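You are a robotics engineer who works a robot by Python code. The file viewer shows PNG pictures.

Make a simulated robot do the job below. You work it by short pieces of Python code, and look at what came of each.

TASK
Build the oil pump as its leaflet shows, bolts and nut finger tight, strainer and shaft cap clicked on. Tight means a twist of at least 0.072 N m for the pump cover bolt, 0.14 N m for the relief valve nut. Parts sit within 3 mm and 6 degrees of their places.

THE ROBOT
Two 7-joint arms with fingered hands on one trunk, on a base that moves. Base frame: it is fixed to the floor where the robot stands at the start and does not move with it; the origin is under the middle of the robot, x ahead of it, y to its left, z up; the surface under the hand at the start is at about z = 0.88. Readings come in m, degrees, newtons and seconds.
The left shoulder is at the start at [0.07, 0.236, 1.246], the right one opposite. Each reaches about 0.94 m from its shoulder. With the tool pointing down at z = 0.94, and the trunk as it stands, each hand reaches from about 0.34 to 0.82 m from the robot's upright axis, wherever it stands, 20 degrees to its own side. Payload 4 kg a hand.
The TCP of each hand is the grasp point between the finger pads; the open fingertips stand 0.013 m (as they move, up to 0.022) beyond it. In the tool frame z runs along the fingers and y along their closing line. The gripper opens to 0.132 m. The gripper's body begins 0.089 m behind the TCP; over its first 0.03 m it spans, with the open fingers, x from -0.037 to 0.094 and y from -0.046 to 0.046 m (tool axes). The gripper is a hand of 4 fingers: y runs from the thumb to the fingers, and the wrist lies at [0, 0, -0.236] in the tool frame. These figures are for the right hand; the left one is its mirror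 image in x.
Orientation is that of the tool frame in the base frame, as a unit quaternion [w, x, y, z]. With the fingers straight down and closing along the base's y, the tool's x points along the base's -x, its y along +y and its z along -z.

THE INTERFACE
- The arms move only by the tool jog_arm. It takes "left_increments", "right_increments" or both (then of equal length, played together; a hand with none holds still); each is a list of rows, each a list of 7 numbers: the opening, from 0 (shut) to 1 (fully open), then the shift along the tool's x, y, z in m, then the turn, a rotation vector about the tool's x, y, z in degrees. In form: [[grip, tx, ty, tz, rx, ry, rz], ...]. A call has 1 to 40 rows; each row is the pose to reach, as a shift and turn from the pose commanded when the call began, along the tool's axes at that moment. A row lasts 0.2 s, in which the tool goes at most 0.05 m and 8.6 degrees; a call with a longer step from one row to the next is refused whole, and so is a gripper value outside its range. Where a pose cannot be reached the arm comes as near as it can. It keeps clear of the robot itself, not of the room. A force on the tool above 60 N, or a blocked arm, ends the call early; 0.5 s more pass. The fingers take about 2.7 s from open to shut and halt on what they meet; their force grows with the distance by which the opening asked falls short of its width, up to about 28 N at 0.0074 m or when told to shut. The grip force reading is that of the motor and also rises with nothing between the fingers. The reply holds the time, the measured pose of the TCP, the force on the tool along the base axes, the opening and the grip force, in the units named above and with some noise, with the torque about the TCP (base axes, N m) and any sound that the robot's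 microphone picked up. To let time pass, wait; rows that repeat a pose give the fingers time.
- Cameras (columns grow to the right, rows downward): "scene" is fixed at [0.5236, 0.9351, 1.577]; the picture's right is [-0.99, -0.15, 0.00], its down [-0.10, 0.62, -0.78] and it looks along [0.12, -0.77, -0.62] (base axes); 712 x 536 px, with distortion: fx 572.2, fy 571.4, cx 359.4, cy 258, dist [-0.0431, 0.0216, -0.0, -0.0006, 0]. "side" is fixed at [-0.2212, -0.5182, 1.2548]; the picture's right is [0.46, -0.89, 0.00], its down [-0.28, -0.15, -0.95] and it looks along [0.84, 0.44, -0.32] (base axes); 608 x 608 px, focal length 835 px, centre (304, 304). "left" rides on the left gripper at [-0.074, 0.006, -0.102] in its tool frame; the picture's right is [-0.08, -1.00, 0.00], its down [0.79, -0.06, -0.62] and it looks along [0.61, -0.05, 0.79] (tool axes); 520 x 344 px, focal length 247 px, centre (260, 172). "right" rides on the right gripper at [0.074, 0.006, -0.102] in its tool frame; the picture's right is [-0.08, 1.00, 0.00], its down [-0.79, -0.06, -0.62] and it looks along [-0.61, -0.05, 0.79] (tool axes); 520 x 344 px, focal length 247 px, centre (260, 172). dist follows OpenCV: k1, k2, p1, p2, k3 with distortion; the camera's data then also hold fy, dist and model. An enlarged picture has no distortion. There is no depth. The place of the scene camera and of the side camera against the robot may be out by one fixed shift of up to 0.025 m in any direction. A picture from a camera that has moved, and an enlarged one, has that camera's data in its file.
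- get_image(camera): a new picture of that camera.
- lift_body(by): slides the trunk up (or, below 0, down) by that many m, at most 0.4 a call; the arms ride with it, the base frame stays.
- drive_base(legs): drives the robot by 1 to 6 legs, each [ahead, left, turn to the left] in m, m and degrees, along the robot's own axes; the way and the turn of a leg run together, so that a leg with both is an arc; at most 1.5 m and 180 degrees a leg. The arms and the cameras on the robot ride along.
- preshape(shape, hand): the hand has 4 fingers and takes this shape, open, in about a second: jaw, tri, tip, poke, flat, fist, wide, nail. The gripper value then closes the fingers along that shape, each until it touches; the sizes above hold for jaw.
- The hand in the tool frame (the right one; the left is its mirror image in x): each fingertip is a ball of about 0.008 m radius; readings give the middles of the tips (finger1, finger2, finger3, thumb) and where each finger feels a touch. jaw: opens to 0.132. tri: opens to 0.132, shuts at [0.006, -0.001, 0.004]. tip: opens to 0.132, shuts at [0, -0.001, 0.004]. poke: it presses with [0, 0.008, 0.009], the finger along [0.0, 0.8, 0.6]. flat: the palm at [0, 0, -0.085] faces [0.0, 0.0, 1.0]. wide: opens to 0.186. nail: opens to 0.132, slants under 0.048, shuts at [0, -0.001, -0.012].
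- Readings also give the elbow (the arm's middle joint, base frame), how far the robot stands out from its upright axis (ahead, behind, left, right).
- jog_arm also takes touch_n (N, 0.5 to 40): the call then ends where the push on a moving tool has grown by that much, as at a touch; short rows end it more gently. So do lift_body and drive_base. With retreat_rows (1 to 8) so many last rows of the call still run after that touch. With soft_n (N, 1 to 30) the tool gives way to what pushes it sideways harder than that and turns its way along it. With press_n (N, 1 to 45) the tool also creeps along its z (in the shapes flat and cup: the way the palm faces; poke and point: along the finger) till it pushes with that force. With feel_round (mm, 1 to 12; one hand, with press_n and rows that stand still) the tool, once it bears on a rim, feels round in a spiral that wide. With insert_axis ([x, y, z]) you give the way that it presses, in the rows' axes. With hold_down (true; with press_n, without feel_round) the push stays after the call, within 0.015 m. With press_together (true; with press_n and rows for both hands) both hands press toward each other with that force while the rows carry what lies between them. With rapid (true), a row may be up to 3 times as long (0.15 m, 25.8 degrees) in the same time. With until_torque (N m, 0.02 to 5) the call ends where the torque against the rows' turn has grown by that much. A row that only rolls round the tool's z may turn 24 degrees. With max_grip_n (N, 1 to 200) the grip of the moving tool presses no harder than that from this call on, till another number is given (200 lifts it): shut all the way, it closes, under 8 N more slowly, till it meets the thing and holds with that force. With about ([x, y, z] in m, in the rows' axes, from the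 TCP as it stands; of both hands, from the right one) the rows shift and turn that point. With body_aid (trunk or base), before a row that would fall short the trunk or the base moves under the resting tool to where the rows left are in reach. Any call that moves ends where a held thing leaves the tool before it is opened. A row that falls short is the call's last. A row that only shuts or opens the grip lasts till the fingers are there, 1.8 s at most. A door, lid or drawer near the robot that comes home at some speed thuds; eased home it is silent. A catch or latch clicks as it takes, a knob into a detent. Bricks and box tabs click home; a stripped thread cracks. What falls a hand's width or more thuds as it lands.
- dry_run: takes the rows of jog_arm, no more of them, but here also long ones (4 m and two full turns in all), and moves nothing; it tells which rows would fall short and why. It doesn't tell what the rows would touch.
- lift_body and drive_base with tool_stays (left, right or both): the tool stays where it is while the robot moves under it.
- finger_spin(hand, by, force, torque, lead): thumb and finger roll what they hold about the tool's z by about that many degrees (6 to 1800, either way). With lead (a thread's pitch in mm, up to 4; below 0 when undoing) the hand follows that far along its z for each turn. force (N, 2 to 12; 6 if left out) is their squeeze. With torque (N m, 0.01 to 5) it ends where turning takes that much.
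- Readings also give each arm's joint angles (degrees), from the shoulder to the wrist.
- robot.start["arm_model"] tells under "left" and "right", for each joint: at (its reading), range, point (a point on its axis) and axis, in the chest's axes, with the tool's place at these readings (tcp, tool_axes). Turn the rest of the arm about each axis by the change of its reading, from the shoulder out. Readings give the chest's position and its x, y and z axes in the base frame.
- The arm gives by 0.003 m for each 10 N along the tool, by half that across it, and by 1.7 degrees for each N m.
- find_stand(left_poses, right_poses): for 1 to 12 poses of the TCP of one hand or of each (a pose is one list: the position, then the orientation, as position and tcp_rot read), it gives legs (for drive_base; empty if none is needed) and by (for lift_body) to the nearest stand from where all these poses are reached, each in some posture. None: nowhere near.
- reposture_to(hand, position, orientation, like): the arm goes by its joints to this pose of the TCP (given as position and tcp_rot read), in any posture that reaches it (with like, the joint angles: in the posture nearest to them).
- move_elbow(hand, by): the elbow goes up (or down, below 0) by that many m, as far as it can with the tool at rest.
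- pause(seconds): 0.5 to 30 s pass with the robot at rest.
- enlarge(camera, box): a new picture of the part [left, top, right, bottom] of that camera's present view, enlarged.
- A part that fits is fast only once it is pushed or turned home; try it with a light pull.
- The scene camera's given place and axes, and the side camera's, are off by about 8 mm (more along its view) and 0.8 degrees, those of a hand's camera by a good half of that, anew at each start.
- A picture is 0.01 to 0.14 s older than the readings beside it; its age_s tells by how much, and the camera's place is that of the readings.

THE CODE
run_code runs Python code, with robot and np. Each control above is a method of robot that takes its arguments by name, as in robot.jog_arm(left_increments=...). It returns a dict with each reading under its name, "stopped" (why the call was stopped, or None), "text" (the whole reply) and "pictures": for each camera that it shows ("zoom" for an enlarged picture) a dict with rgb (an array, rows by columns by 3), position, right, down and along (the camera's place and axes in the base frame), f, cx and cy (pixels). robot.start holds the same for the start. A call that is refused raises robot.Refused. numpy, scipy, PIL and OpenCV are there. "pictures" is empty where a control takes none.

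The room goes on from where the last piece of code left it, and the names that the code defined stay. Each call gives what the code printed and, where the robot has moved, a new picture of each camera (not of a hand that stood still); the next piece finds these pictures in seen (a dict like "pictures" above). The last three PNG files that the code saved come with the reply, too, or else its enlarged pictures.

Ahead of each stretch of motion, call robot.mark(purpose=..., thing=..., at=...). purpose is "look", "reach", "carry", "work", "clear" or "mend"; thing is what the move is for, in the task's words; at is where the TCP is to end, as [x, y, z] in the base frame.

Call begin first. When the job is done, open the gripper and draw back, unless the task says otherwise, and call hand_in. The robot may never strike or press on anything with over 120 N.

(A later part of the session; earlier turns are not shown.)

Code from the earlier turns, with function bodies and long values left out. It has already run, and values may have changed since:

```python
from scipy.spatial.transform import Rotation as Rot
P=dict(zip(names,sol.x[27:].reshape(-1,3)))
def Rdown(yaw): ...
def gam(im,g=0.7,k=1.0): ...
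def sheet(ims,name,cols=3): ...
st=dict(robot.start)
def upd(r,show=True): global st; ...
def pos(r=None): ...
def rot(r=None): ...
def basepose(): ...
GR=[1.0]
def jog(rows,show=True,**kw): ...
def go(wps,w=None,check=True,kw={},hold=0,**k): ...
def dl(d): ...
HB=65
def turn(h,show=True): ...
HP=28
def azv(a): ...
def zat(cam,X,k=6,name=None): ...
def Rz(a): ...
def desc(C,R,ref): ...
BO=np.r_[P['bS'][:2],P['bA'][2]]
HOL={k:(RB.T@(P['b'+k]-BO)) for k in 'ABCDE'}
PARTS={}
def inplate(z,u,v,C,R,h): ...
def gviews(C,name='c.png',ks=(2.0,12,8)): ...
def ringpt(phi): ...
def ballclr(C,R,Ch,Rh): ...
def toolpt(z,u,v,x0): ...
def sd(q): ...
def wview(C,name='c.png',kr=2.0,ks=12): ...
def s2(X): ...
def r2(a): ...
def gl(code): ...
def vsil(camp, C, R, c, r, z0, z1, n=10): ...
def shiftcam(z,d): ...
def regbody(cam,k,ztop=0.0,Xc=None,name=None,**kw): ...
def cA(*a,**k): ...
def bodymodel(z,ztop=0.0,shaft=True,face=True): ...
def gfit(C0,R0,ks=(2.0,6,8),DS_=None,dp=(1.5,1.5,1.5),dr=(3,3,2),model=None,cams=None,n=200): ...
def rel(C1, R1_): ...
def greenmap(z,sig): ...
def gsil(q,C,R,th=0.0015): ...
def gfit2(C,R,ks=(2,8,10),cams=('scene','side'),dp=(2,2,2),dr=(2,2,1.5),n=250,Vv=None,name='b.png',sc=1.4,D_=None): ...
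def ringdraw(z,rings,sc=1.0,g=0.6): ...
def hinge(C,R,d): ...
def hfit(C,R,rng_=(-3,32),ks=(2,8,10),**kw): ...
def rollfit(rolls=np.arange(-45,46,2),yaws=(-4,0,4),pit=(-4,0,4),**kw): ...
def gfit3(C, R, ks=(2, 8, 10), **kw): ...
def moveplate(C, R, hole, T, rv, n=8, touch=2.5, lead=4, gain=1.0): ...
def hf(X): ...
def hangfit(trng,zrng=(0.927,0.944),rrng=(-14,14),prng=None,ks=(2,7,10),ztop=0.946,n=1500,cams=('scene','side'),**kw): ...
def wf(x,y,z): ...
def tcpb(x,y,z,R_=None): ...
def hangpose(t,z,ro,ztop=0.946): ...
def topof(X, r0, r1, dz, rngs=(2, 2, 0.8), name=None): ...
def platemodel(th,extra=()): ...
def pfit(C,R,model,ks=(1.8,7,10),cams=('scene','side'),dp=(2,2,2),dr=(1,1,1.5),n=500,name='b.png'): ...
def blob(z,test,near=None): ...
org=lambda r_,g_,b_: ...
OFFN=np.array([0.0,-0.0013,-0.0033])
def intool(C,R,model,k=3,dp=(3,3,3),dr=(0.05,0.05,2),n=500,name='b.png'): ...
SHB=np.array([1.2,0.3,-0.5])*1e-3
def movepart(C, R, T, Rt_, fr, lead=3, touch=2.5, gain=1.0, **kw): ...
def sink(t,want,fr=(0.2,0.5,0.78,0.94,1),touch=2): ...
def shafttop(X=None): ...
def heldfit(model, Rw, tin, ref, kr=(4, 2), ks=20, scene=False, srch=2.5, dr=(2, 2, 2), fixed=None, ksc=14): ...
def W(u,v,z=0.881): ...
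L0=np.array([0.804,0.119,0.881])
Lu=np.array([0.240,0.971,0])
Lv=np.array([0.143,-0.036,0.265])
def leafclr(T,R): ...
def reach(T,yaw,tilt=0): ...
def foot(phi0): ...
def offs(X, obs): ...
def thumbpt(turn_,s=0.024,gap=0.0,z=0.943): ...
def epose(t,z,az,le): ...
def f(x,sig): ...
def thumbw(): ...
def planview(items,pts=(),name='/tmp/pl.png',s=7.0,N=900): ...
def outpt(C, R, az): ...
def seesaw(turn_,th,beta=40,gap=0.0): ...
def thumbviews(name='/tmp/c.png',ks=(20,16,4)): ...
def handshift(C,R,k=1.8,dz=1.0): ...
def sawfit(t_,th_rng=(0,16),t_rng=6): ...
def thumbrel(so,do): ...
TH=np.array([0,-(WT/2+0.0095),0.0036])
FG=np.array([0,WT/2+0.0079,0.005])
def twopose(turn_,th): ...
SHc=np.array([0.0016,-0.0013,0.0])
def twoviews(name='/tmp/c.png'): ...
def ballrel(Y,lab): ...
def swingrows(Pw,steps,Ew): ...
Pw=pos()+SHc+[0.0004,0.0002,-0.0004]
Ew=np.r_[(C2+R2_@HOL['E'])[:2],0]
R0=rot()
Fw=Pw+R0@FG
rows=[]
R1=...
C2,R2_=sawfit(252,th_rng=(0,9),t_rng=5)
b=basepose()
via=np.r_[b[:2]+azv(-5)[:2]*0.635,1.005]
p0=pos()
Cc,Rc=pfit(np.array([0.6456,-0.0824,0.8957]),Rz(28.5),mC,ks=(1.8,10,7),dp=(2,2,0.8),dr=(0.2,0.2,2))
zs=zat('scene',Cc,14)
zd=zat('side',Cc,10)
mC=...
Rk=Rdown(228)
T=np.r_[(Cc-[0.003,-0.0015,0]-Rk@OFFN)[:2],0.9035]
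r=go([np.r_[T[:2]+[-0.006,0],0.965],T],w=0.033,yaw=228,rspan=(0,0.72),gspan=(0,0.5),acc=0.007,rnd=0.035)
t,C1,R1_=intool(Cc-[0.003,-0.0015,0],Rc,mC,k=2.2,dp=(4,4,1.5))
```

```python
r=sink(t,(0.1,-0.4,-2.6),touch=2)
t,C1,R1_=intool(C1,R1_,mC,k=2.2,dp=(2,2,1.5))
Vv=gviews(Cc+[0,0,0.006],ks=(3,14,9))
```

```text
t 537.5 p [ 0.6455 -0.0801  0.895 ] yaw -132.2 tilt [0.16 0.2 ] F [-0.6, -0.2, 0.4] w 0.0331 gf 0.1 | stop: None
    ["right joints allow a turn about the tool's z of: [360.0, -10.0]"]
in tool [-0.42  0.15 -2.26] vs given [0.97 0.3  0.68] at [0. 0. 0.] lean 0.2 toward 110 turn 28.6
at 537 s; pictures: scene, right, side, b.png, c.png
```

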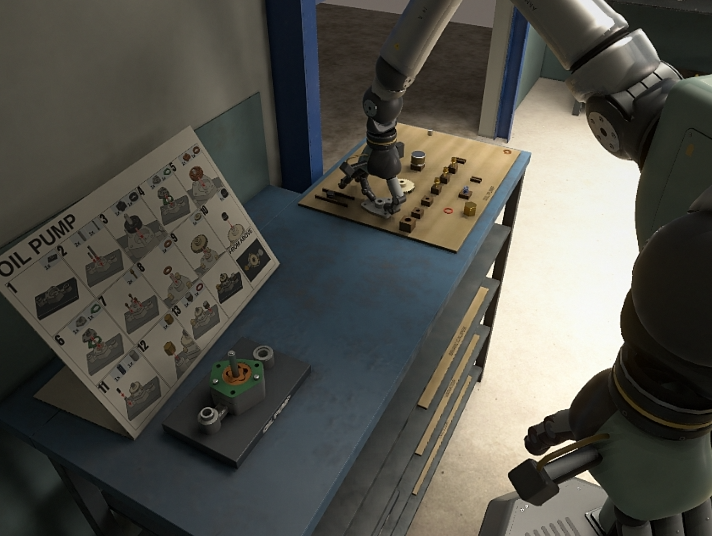

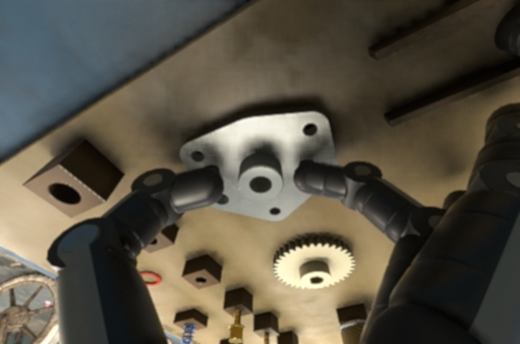

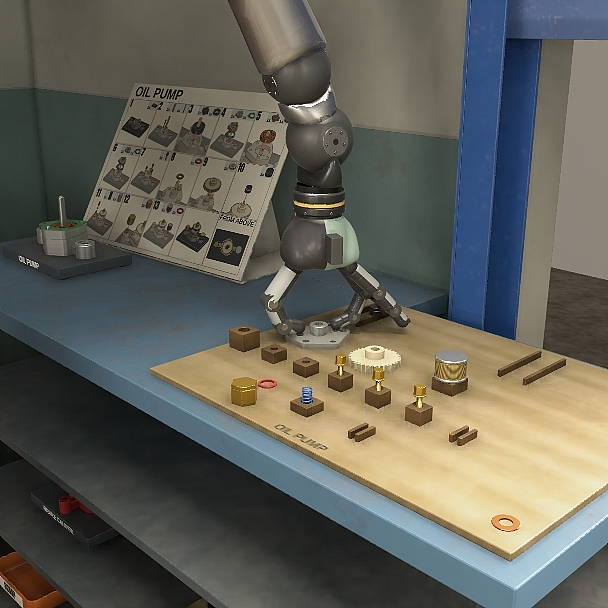

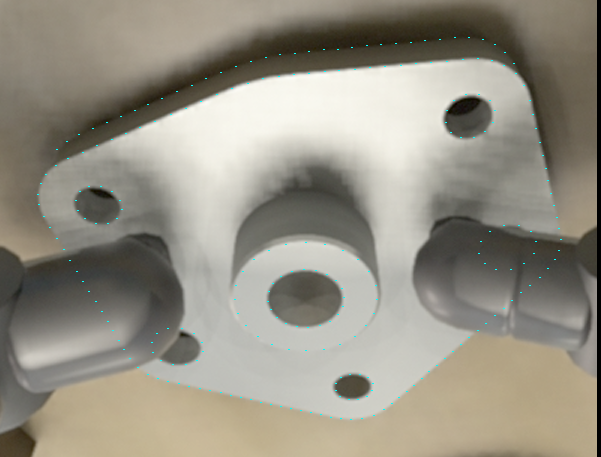

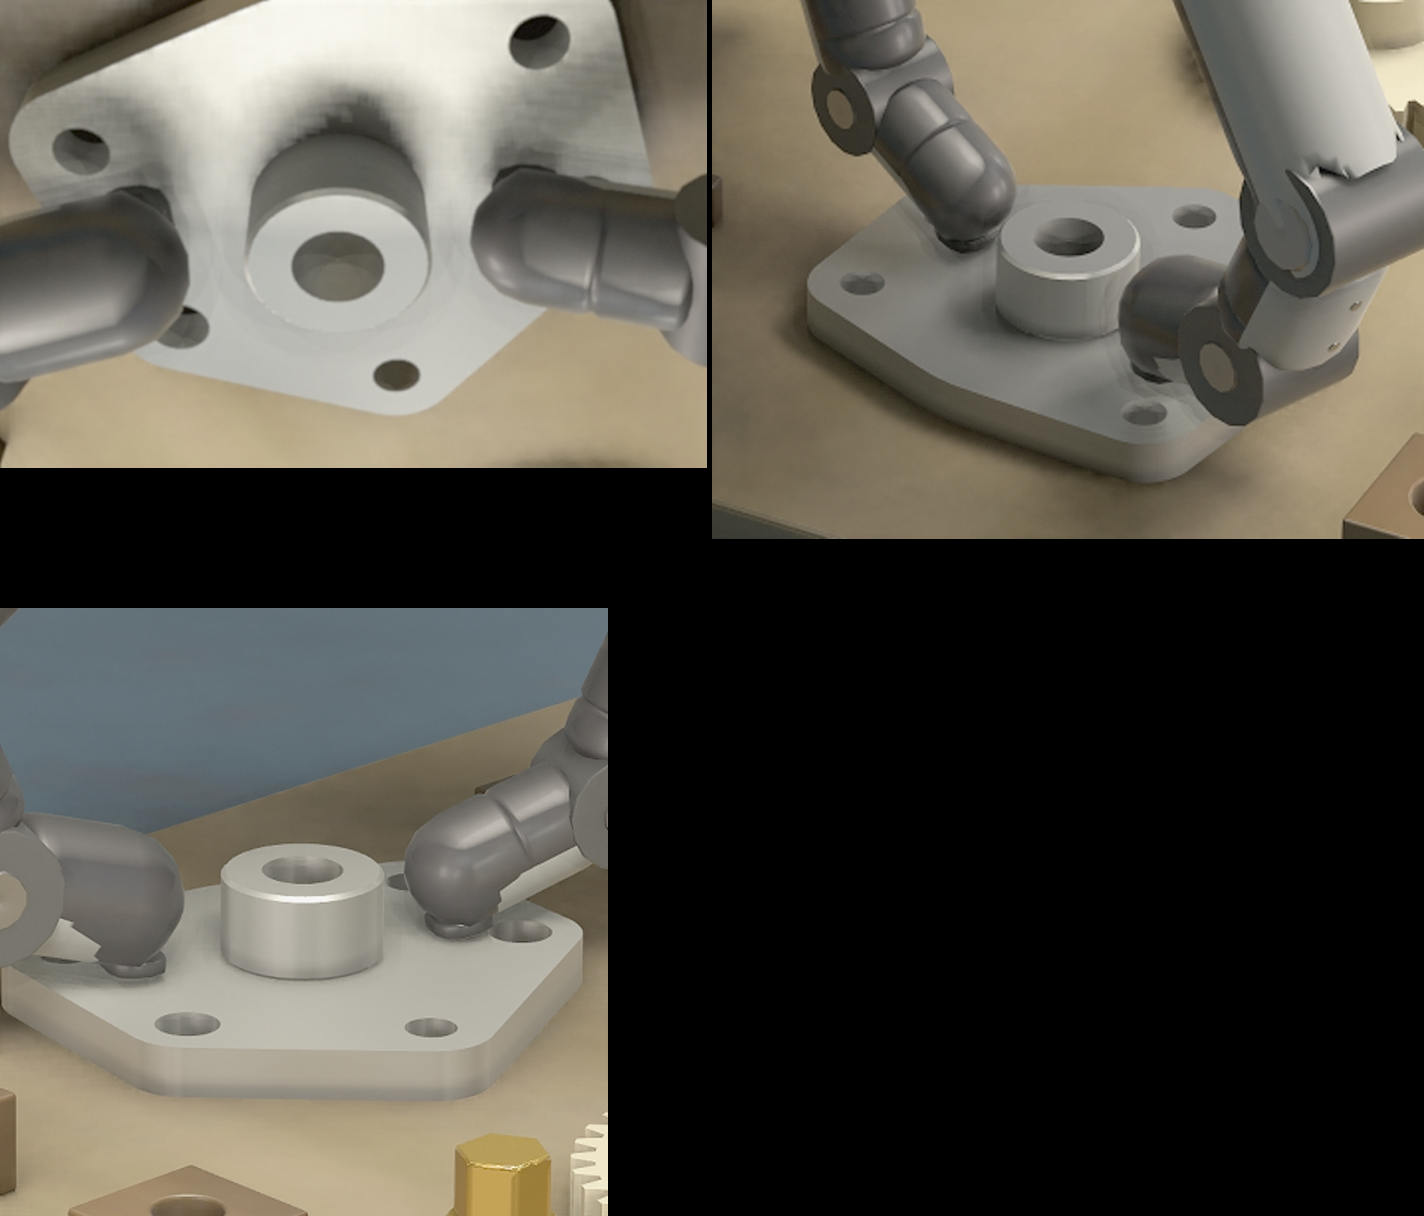

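```python
sh=[-0.0003,0.0004,0.0003,0,0,0]
r=jog([[GR[0]]+sh]*3+[[0.010/0.132]+sh]*2,press_n=1.5,max_grip_n=6)
print(st.get('right_touch'),np.round(np.array(st['right_fingertips'])*1e3,1))
t,C1,R1_=intool(C1,R1_,mC,k=2.2,dp=(2,2,1.5))
robot.mark(purpose='carry',thing='pump cover',at=[0.7865,0.4492,0.946])
r=jog([[GR[0]]+dl([0,0,z])+[0,0,0] for z in (0.0015,0.005,0.010,0.015,0.018)])
t,C1,R1_=intool(pos()+rot()@t,R1_,mC,k=2.2,dp=(2,2,1.5),dr=(5,5,3))
Vv=gviews(C1+[0,0,0.006],ks=(3,14,9))
```

```text
t 540.2 p [ 0.6456 -0.0819  0.8925] yaw -132.1 tilt [ 0.76 -0.29] F [2.0, -2.2, 2.9] w 0.0163 gf 6.2 | stop: None
    ['left_mean force: [-0.1, 0.05, -0.04]', 'right_mean force: [0.11, -0.24, 0.87]', 'right_touch: [[0.0248, 0.0857, 0.0022], [0.0004, 0.0093, -0.0117], [-0.0234, 0.0872, 0.0063], [0.0, -0.0124, -0.0125]]', "right joints allow a turn about the tool's z of: [360.0, -10.0]"]
[[0.0248, 0.0857, 0.0022], [0.0004, 0.0093, -0.0117], [-0.0234, 0.0872, 0.0063], [0.0, -0.0124, -0.0125]] [[ 22.9  86.7  -0.7]
 [  0.2  14.8 -10.8]
 [-22.5  87.5  -1.3]
 [ -0.3 -20.6 -13.4]]
in tool [-0.02 -1.92 -4.17] vs given [-1.12 -0.47 -0.61] at [0. 0. 0.] lean 0.3 toward 120 turn 29.9
t 541.5 p [ 0.6441 -0.0807  0.9101] yaw -132.4 tilt [0.06 0.15] F [0.7, -0.5, -0.5] w 0.0163 gf 6.6 | stop: None
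    ['right_touch: [-, [0.0001, 0.0086, -0.0113], -, [-0.0001, -0.0124, -0.0129]]', "right joints allow a turn about the tool's z of: [360.0, -10.0]"]
in tool [-0.13 -2.35 -3.67] vs given [-0.45  0.08 -0.5 ] at [0. 0. 0.] lean 1.7 toward -91 turn 30.2
at 542 s; pictures: scene, right, side, b.png, c.png
```

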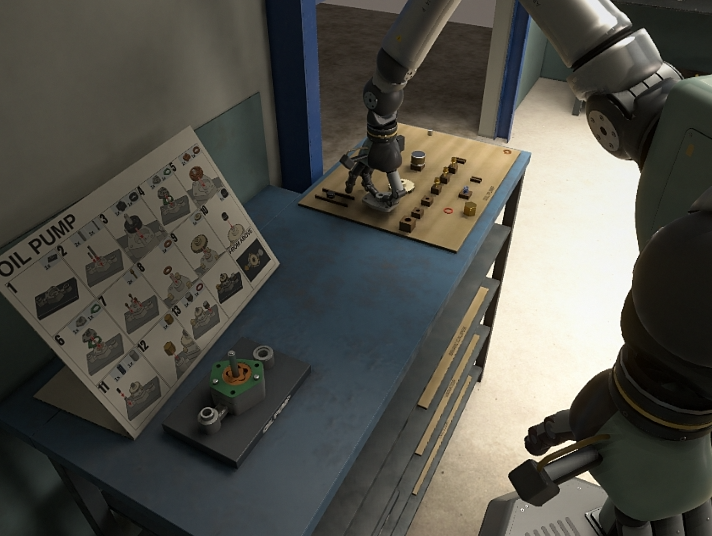

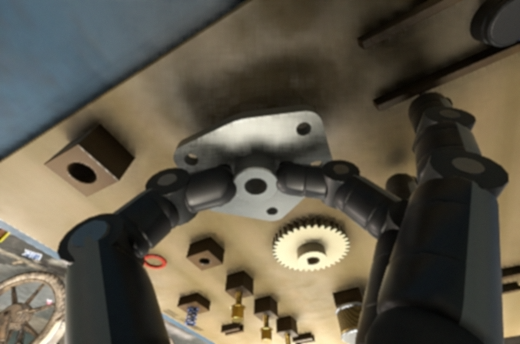

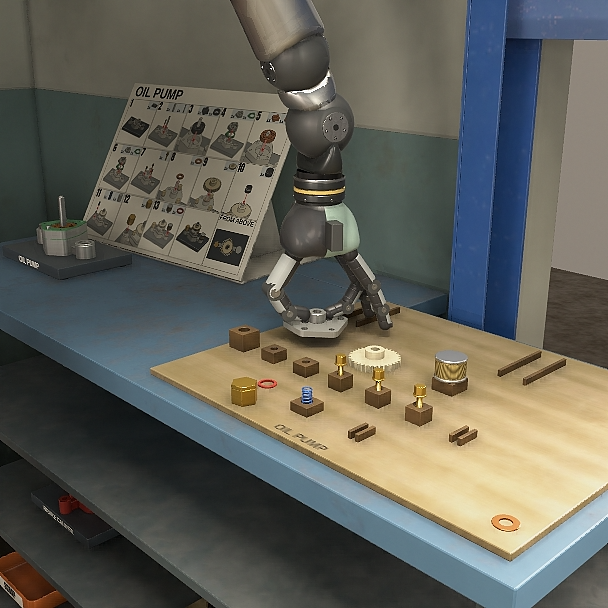

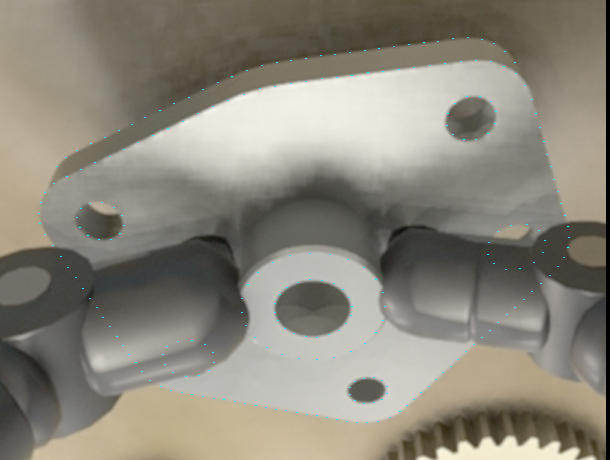

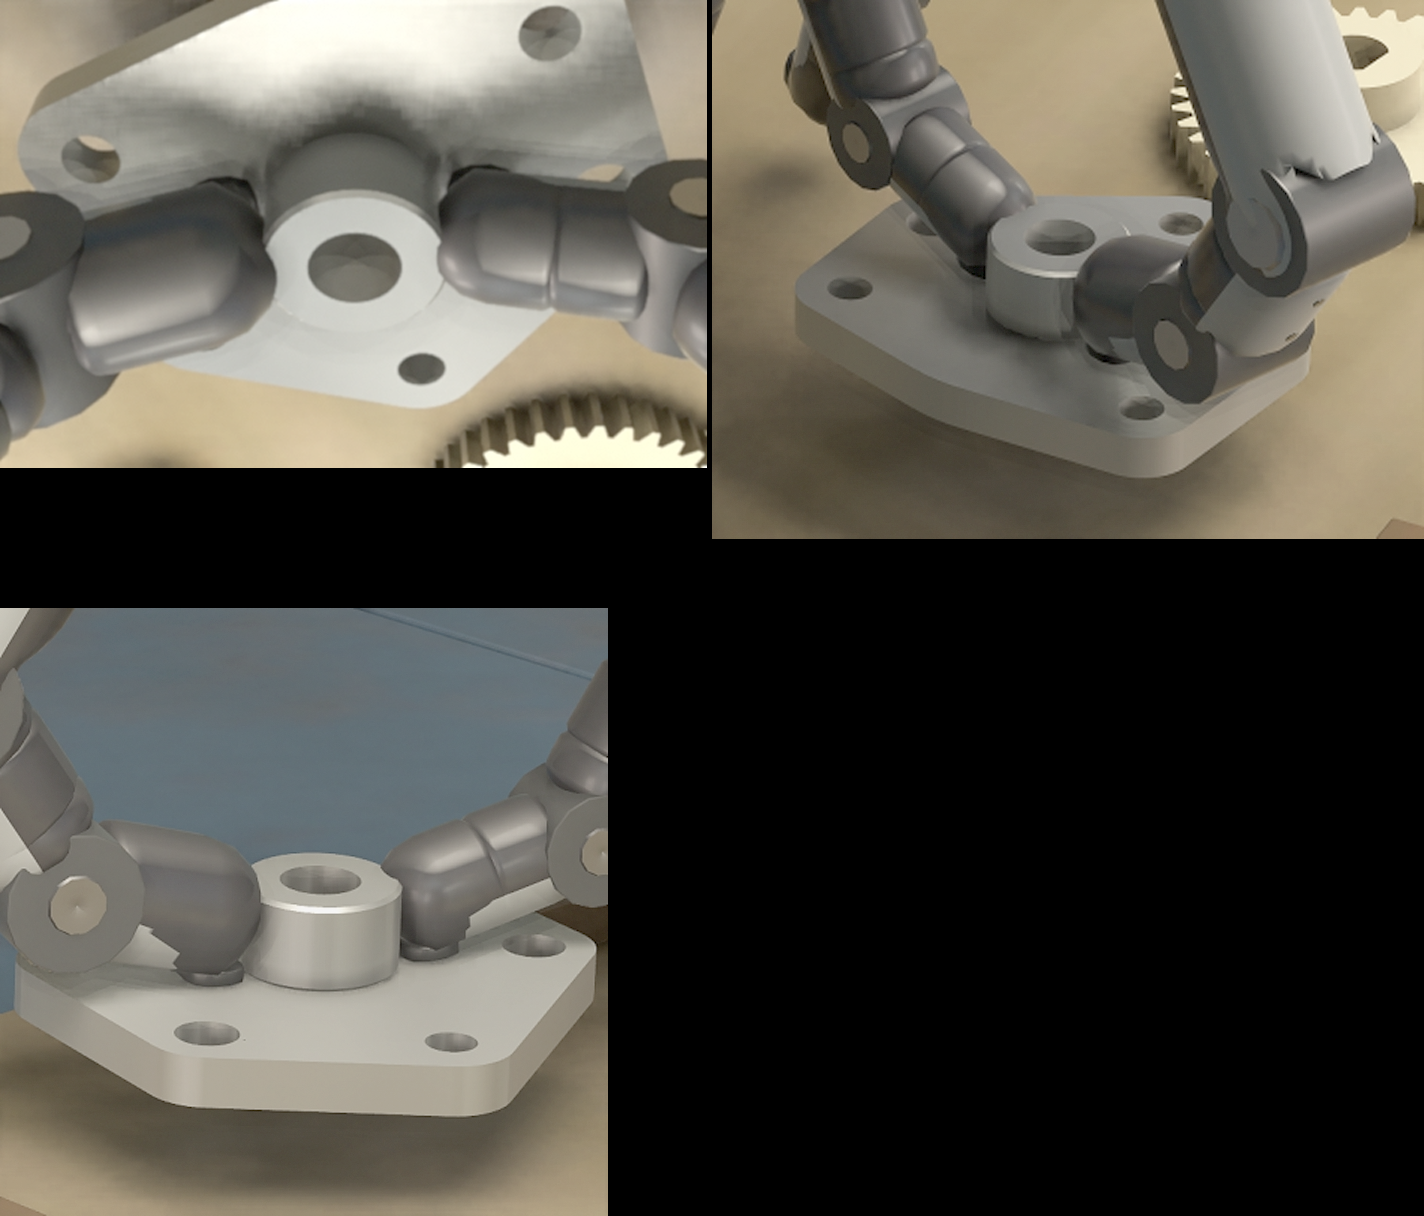

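```python
tC=t.copy();RtC=rot().T@R1_
b=basepose();via=np.r_[b[:2]+azv(-39)[:2]*0.665,1.008];p0=pos()
r=go([p0+[0,0,0.06],via],yaw=105,rspan=(0.15,1),acc=0.008,rnd=0.035)
r=turn(HB)
t,C1,R1_=intool(pos()+rot()@tC,rot()@RtC,mC,k=2.2,dp=(1,1,1),dr=(4,4,4));tC=t.copy();RtC=rot().T@R1_
C2,R2_=pfit(C1+SHB,R1_,mC,ks=(2,8,9),dp=(3,3,2),dr=(2,2,2),name='a.png');desc(C2,R2_,C1)
```

```text
t 546.3 p [ 0.6022 -0.0791  1.0064] yaw 105.3 tilt [-0.26 -0.52] F [0.3, 0.6, -1.6] w 0.0163 gf 5.7 | stop: None
    ['right_touch: [-, [0.0008, 0.0086, -0.0115], -, [-0.0002, -0.0117, -0.0131]]', "right joints allow a turn about the tool's z of: [240.0, -110.0]"]
t 548.8 p [0.7484 0.3135 1.0073] yaw 142.4 tilt [-0.07 -0.22] F [0.2, -0.6, -0.4] w 0.0163 gf 6.0 | stop: None
    ['right_touch: [-, [-0.0003, 0.009, -0.0109], -, [0.0002, -0.0119, -0.013]]']
in tool [-0.03 -2.61 -3.58] vs given [ 0.18  0.21 -0.09] at [0. 0. 0.] lean 1.8 toward 174 turn 304.9
at [ 2.37 -0.52 -0.64] lean 2.1 toward 177 turn 304.8
at 549 s; pictures: scene, right, left, side, b.png, a.png
```

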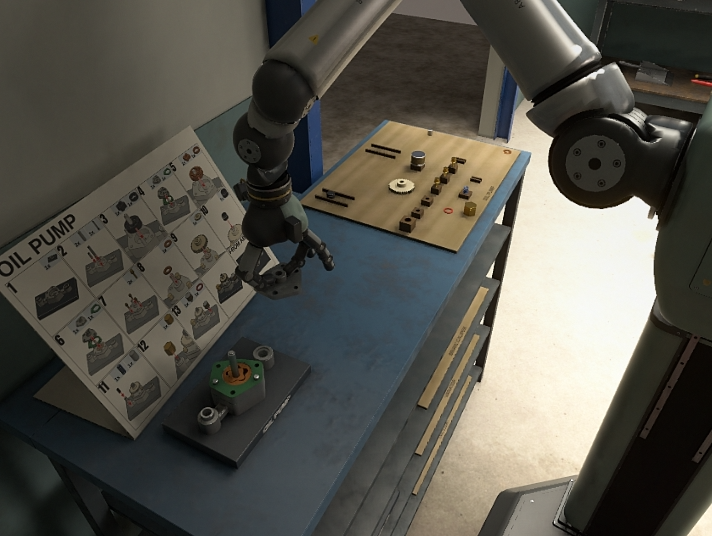

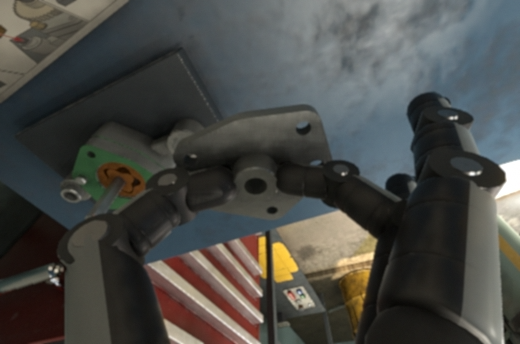

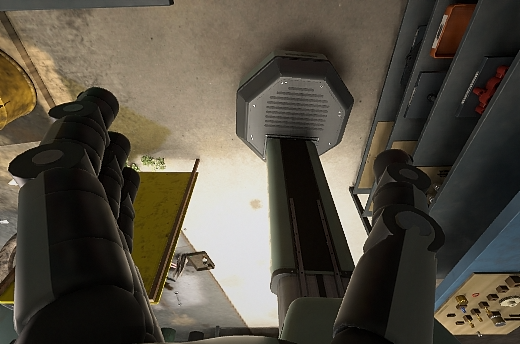

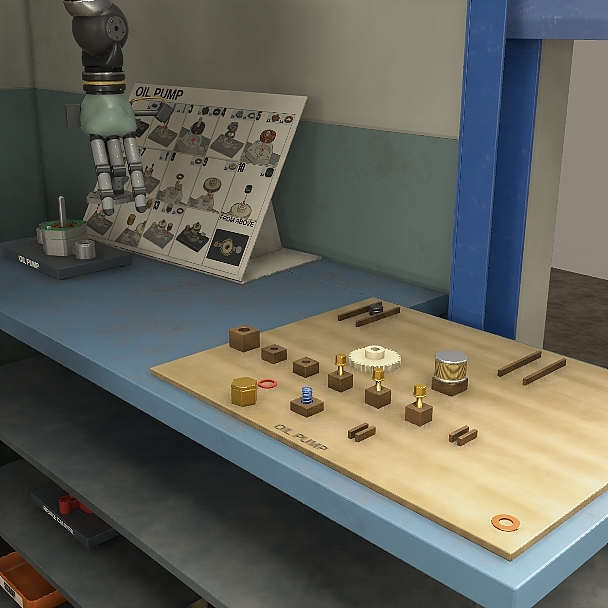

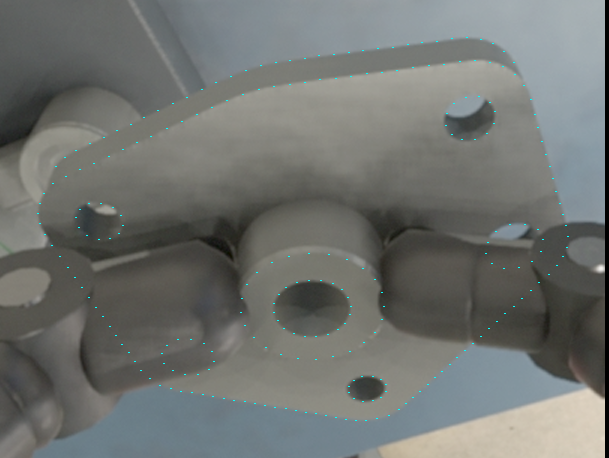

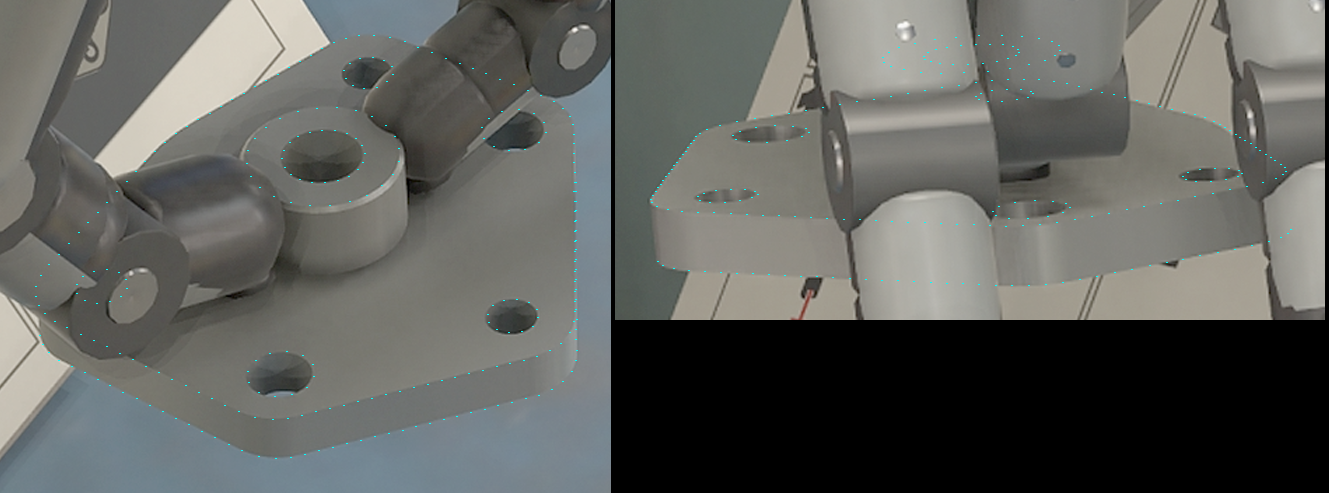

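```python
St,Rs=shafttop();P['topS']=St
for k in 'EC':
    Xf,_=topof(P['top'+k],0.003,0.004,0.001,rngs=(1.2,1.2,0.6));P['top'+k]=Xf;print(k,((Xf-P['b'+k])*1e3).round(2))
u=P['topC']-P['topE'];u0=HOL['C']-HOL['E'];tcov=(np.degrees(np.arctan2(u[1],u[0])-np.arctan2(u0[1],u0[0])))%360
Ccov=(P['topC']+P['topE'])/2-Rz(tcov)@(HOL['C']+HOL['E'])/2;print(tcov,((Ccov-BO)*1e3).round(2),((St-BO)*1e3).round(2),np.linalg.norm(u),np.linalg.norm(u0))
Rg_=Rz(tcov)@R2_.T;Tc=np.r_[St[:2],1.0015];T=Tc+Rg_@(pos()+SHB+[0.001,-0.001,0]-C2)-SHB-[0.001,-0.001,0]
r=go([T+[-0.002,-0.008,0.007],T],R1=Rg_@rot(),rspan=(0,0.85),acc=0.007,rnd=0.01)
C2,R2_=pfit(Tc,Rz(tcov),mC,ks=(2,8,11),dp=(3,3,2),dr=(1.5,1.5,1.5),name='b.png');desc(C2,R2_,Tc)
```

```text
at [ 0.03 -0.28  0.3 ] lean 0.9 toward 58 turn 253.2
E [-0.21 -0.19 20.83]
C [-0.37  0.55 19.96]
250.29705491397223 [-0.43  0.13 20.39] [-0.06 -0.27 62.36] 0.057243559939450316 0.057302623238061734
t 551.9 p [0.7823 0.4496 0.9983] yaw 87.8 tilt [-1.43  1.65] F [-0.3, 0.4, -0.9] w 0.0163 gf 6.2 | stop: None
    ['right_touch: [-, [-0.0001, 0.0095, -0.0115], -, [-0.0001, -0.0123, -0.0139]]', "right joints allow a turn about the tool's z of: [180.0, -180.0]"]
at [-0.83 -0.28 -0.1 ] lean 0.4 toward 114 turn 250.2
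at 552 s; pictures: scene, right, side, a.png, x.png, b.png
```

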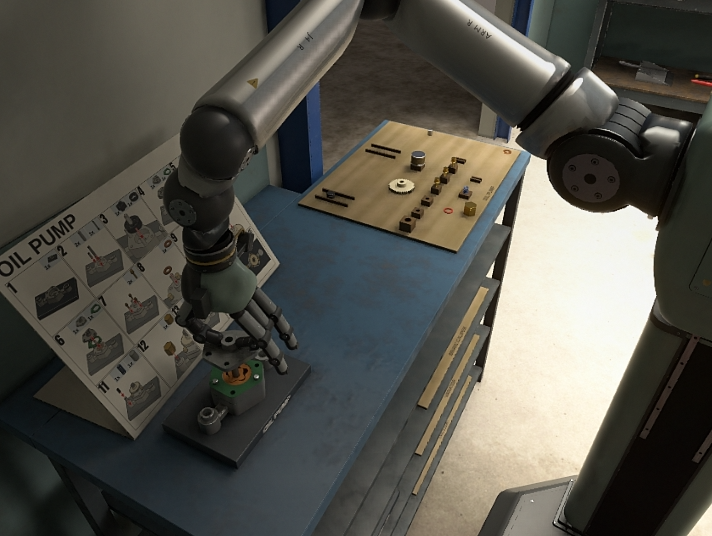

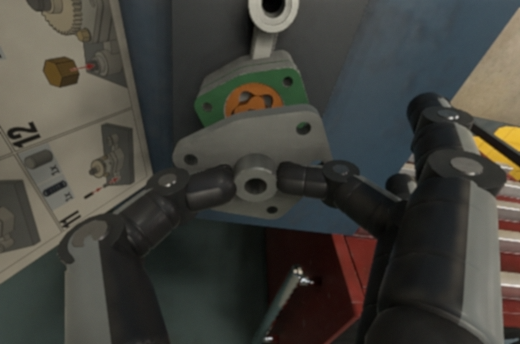

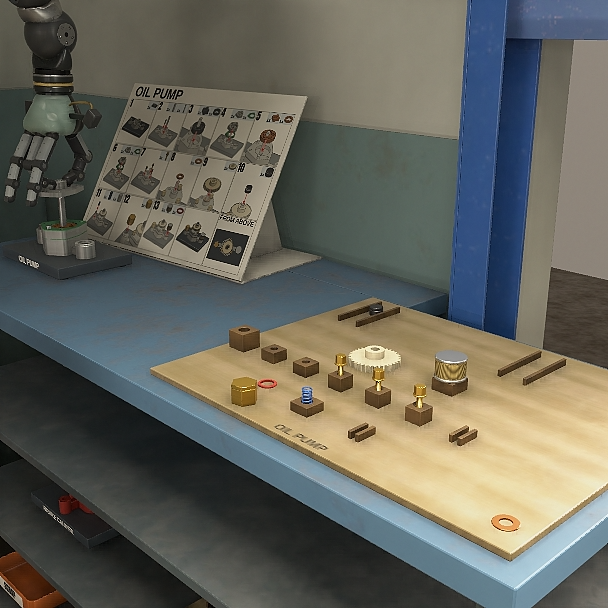

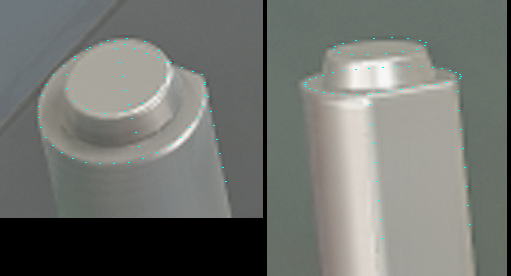

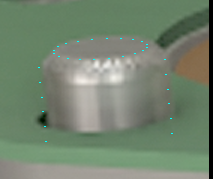

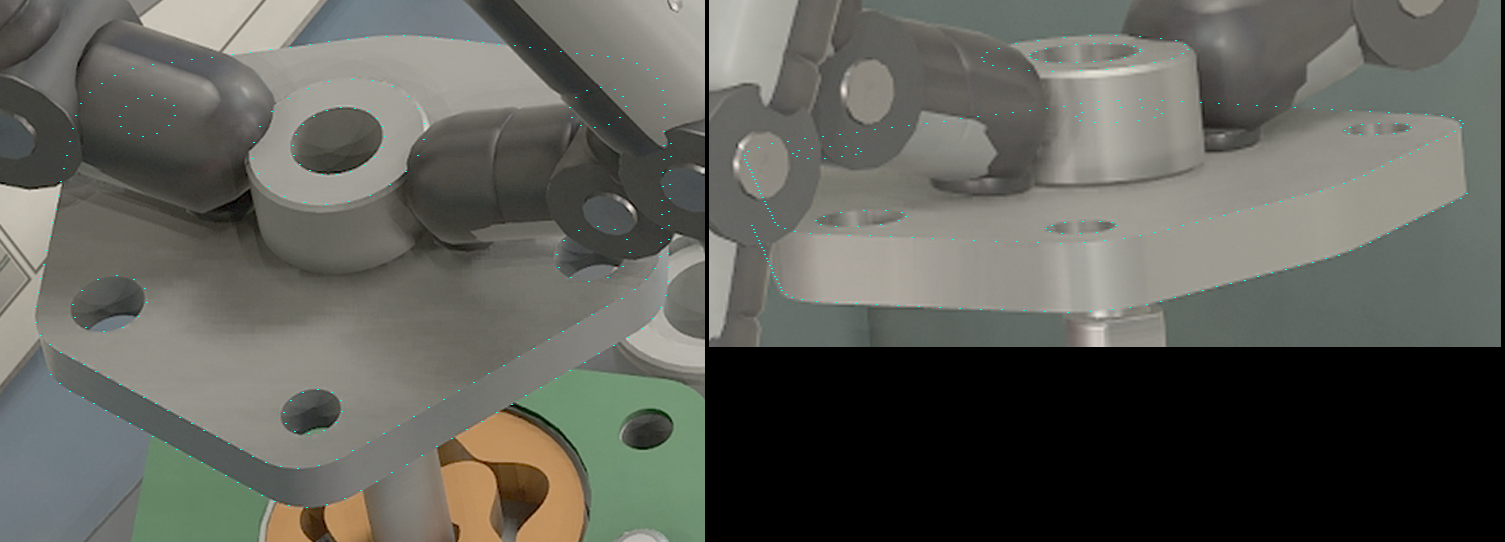

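```python
r,C2,R2_=movepart(C2,R2_,np.r_[St[:2],0.985],Rz(tcov),(0.1,0.24,0.38,0.48,0.56,0.64,0.74,0.87,1),lead=3,touch=2,gain=0.85)
C2,R2_=pfit(C2,R2_,mC,ks=(2,8,11),dp=(2,2,2),dr=(1.5,1.5,1.5),name='b.png');desc(C2,R2_,np.r_[St[:2],0.985])
```

```text
t 554.6 p [0.7832 0.4499 0.9827] yaw 87.9 tilt [-1.42  2.13] F [0.2, 1.0, -0.8] w 0.0091 gf 0.0 | stop: stopped in row 9 (right hand): the held thing left the tool; the commanded pose is now the measured one
    ["right joints allow a turn about the tool's z of: [180.0, -180.0]", 'stopped in row 9 (right hand): the held thing left the tool; the commanded pose is now the measured one']
None
at [ 0.48  1.43 -0.18] lean 1.7 toward -30 turn 250.6
at 555 s; pictures: scene, right, side, b.png
```

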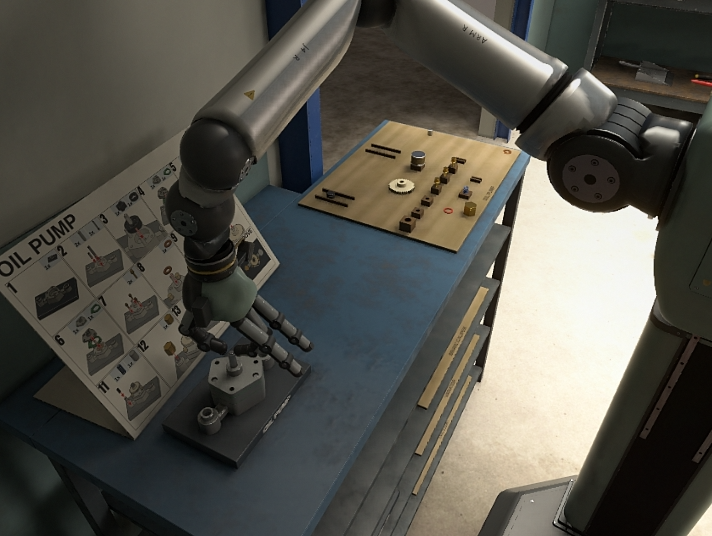

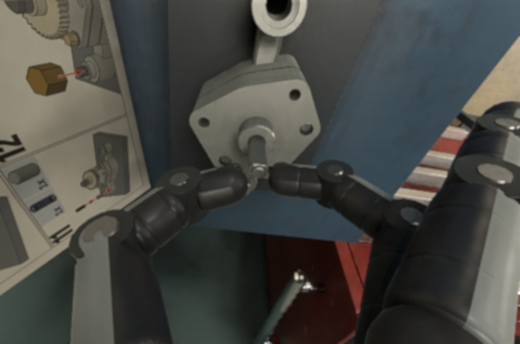

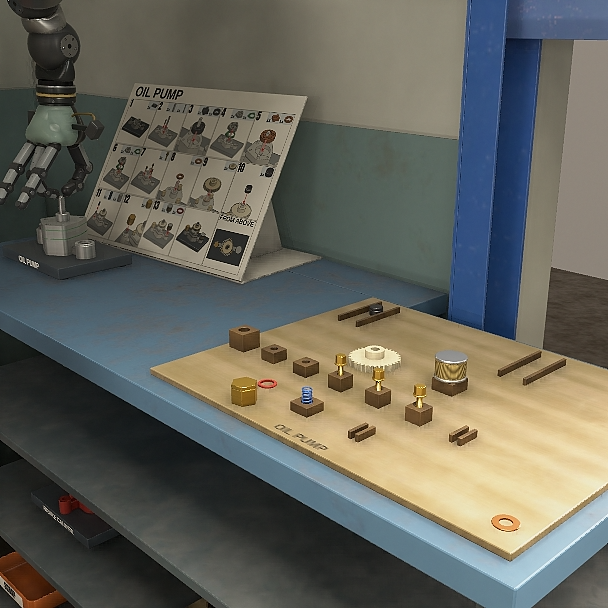

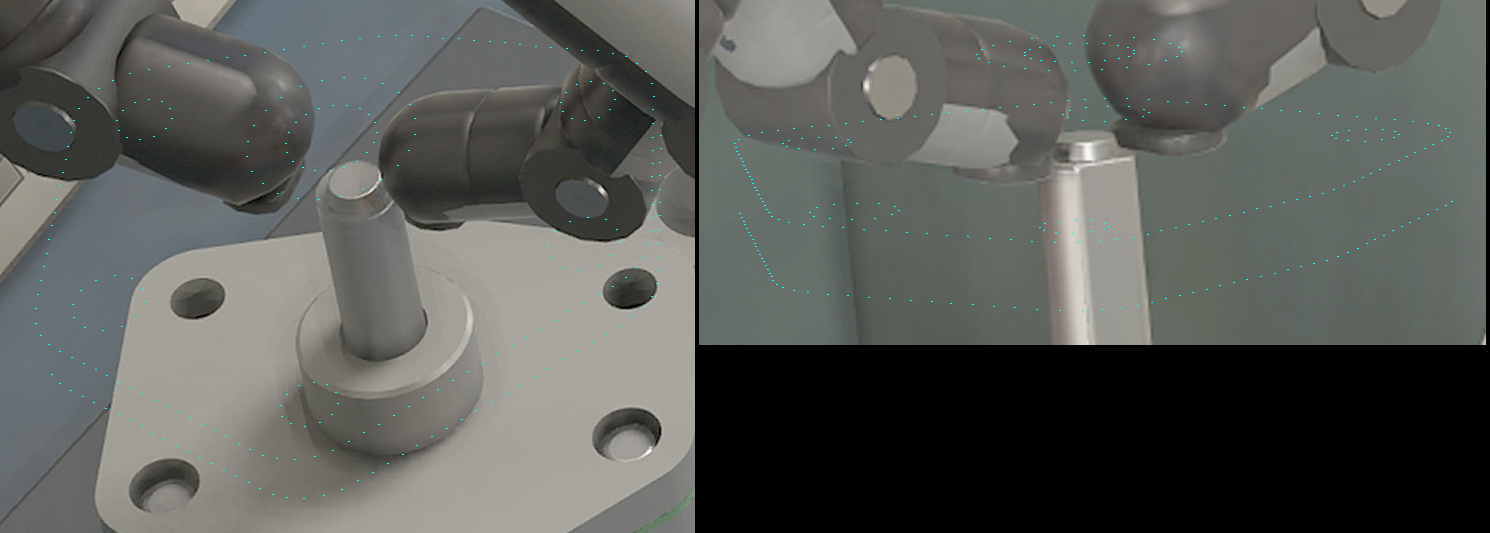

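```python
print(st['text'][-600:])
Cv,Rv=pfit(np.r_[BO[:2],0.949],Rz(250.5),mC,ks=(2,8,11),dp=(1.5,1.5,2.5),dr=(2,2,1.5),name='b.png');desc(Cv,Rv,BO)
sheet([gam(zat('scene',BO+[0,0,0.015],10)['rgb'],0.55),gam(zat('side',BO+[0,0,0.015],11)['rgb'],0.55)],'/tmp/a.png',2)
```

```text
-0.0113], [-0.0235, 0.1027, -0.0123], [-0.0004, -0.0137, -0.0128]]
right_joint angles: [-6.8, 119.9, -17.9, 101.6, -56.7, 25.8, -6.3]
right_elbow: [0.6306, 0.2171, 1.4117]
right joints allow a turn about the tool's z of: [180.0, -180.0]
trunk travel left (down, up): [-0.73, 0.21]
robot x, y, heading: [0.0882, 0.3384, 65.3]
stands out: [0.545, 0.288, 0.505, 0.656]
chest position: [0.0901, 0.3382, 1.2502]
chest axes: [[0.4179, 0.9085, -0.0026], [-0.9085, 0.4179, 0.0012], [0.0021, 0.0019, 1.0]]
stopped in row 9 (right hand): the held thing left the tool; the commanded pose is now the measured one
at [-0.1  -0.29 22.51] lean 0.0 toward 94 turn 250.4
at 555 s; pictures: b.png, a.png
```

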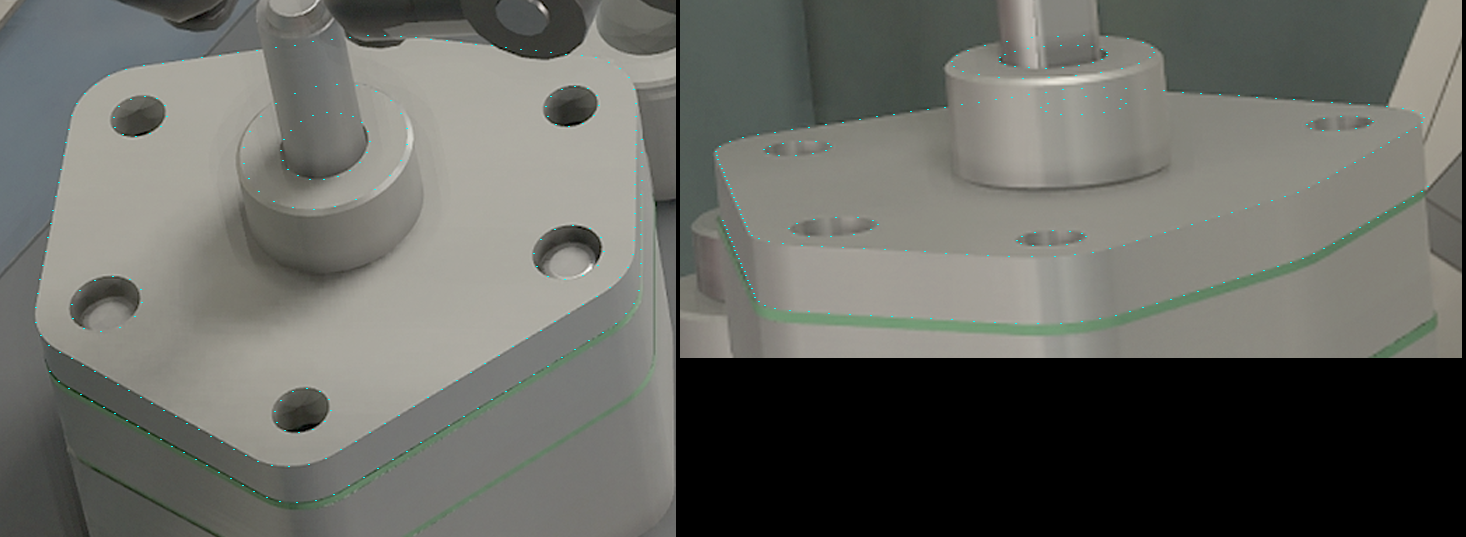

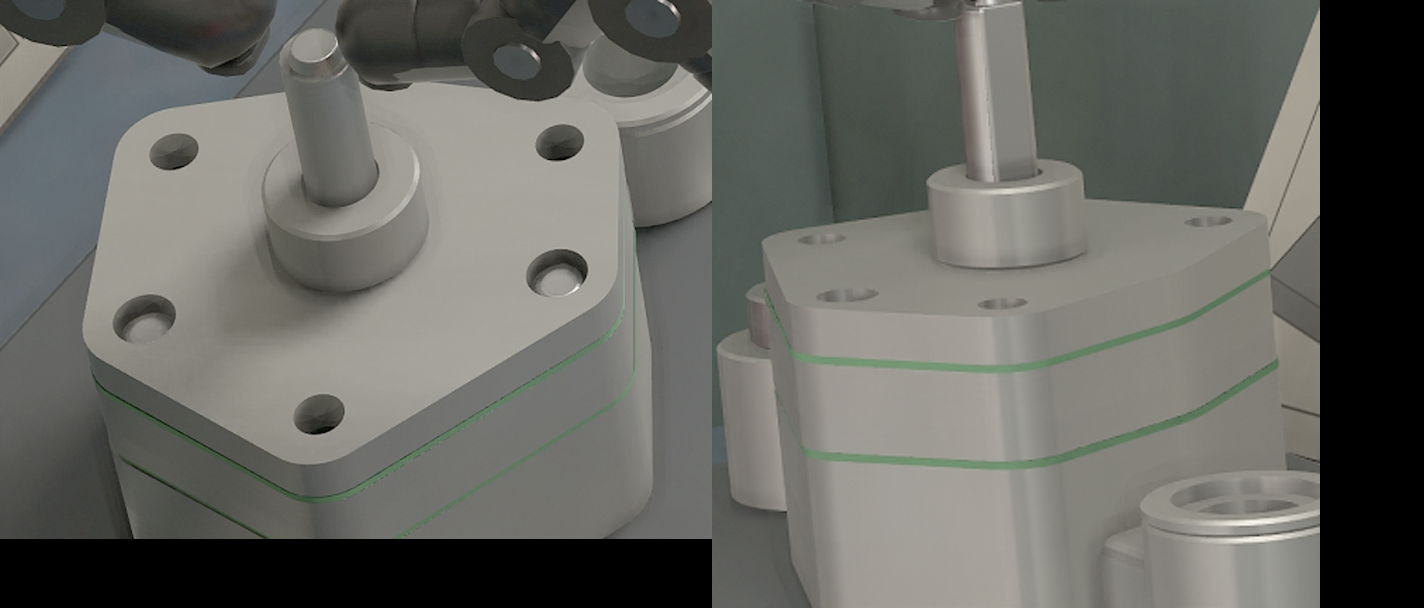

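```python
Bt=[np.array([0.528,-0.167,0.926]),np.array([0.511,-0.217,0.926]),np.array([0.494,-0.267,0.926])]
ims=[]
for X in Bt: ims+=[gam(zat('scene',X-[0,0,0.012],24)['rgb'],0.7)[:,130:580],gam(zat('side',X-[0,0,0.012],14)['rgb'],0.7)[:,100:508]]
sheet([ims[i] for i in (0,2,4,1,3,5)],'/tmp/a.png',3)
z0=robot.start['pictures']['scene']
def leafpanel(i,j,cam='scene',k=8):
    # centre of panel (row i, column j) on the leaflet
    s=0.421*(1-(j+0.5)/5);v=0.02+(2.5-i)*0.085;X=L0+Lu*s+Lv/np.linalg.norm(Lv)*v
    return gam(zat(cam,X,k)['rgb'],0.6)
sheet([leafpanel(1,1,'side',10),leafpanel(1,2,'side',10),leafpanel(1,3,'side',10),leafpanel(1,4,'side',10)],'/tmp/b.png',2)
```

```text
at 555 s; pictures: a.png, b.png
```

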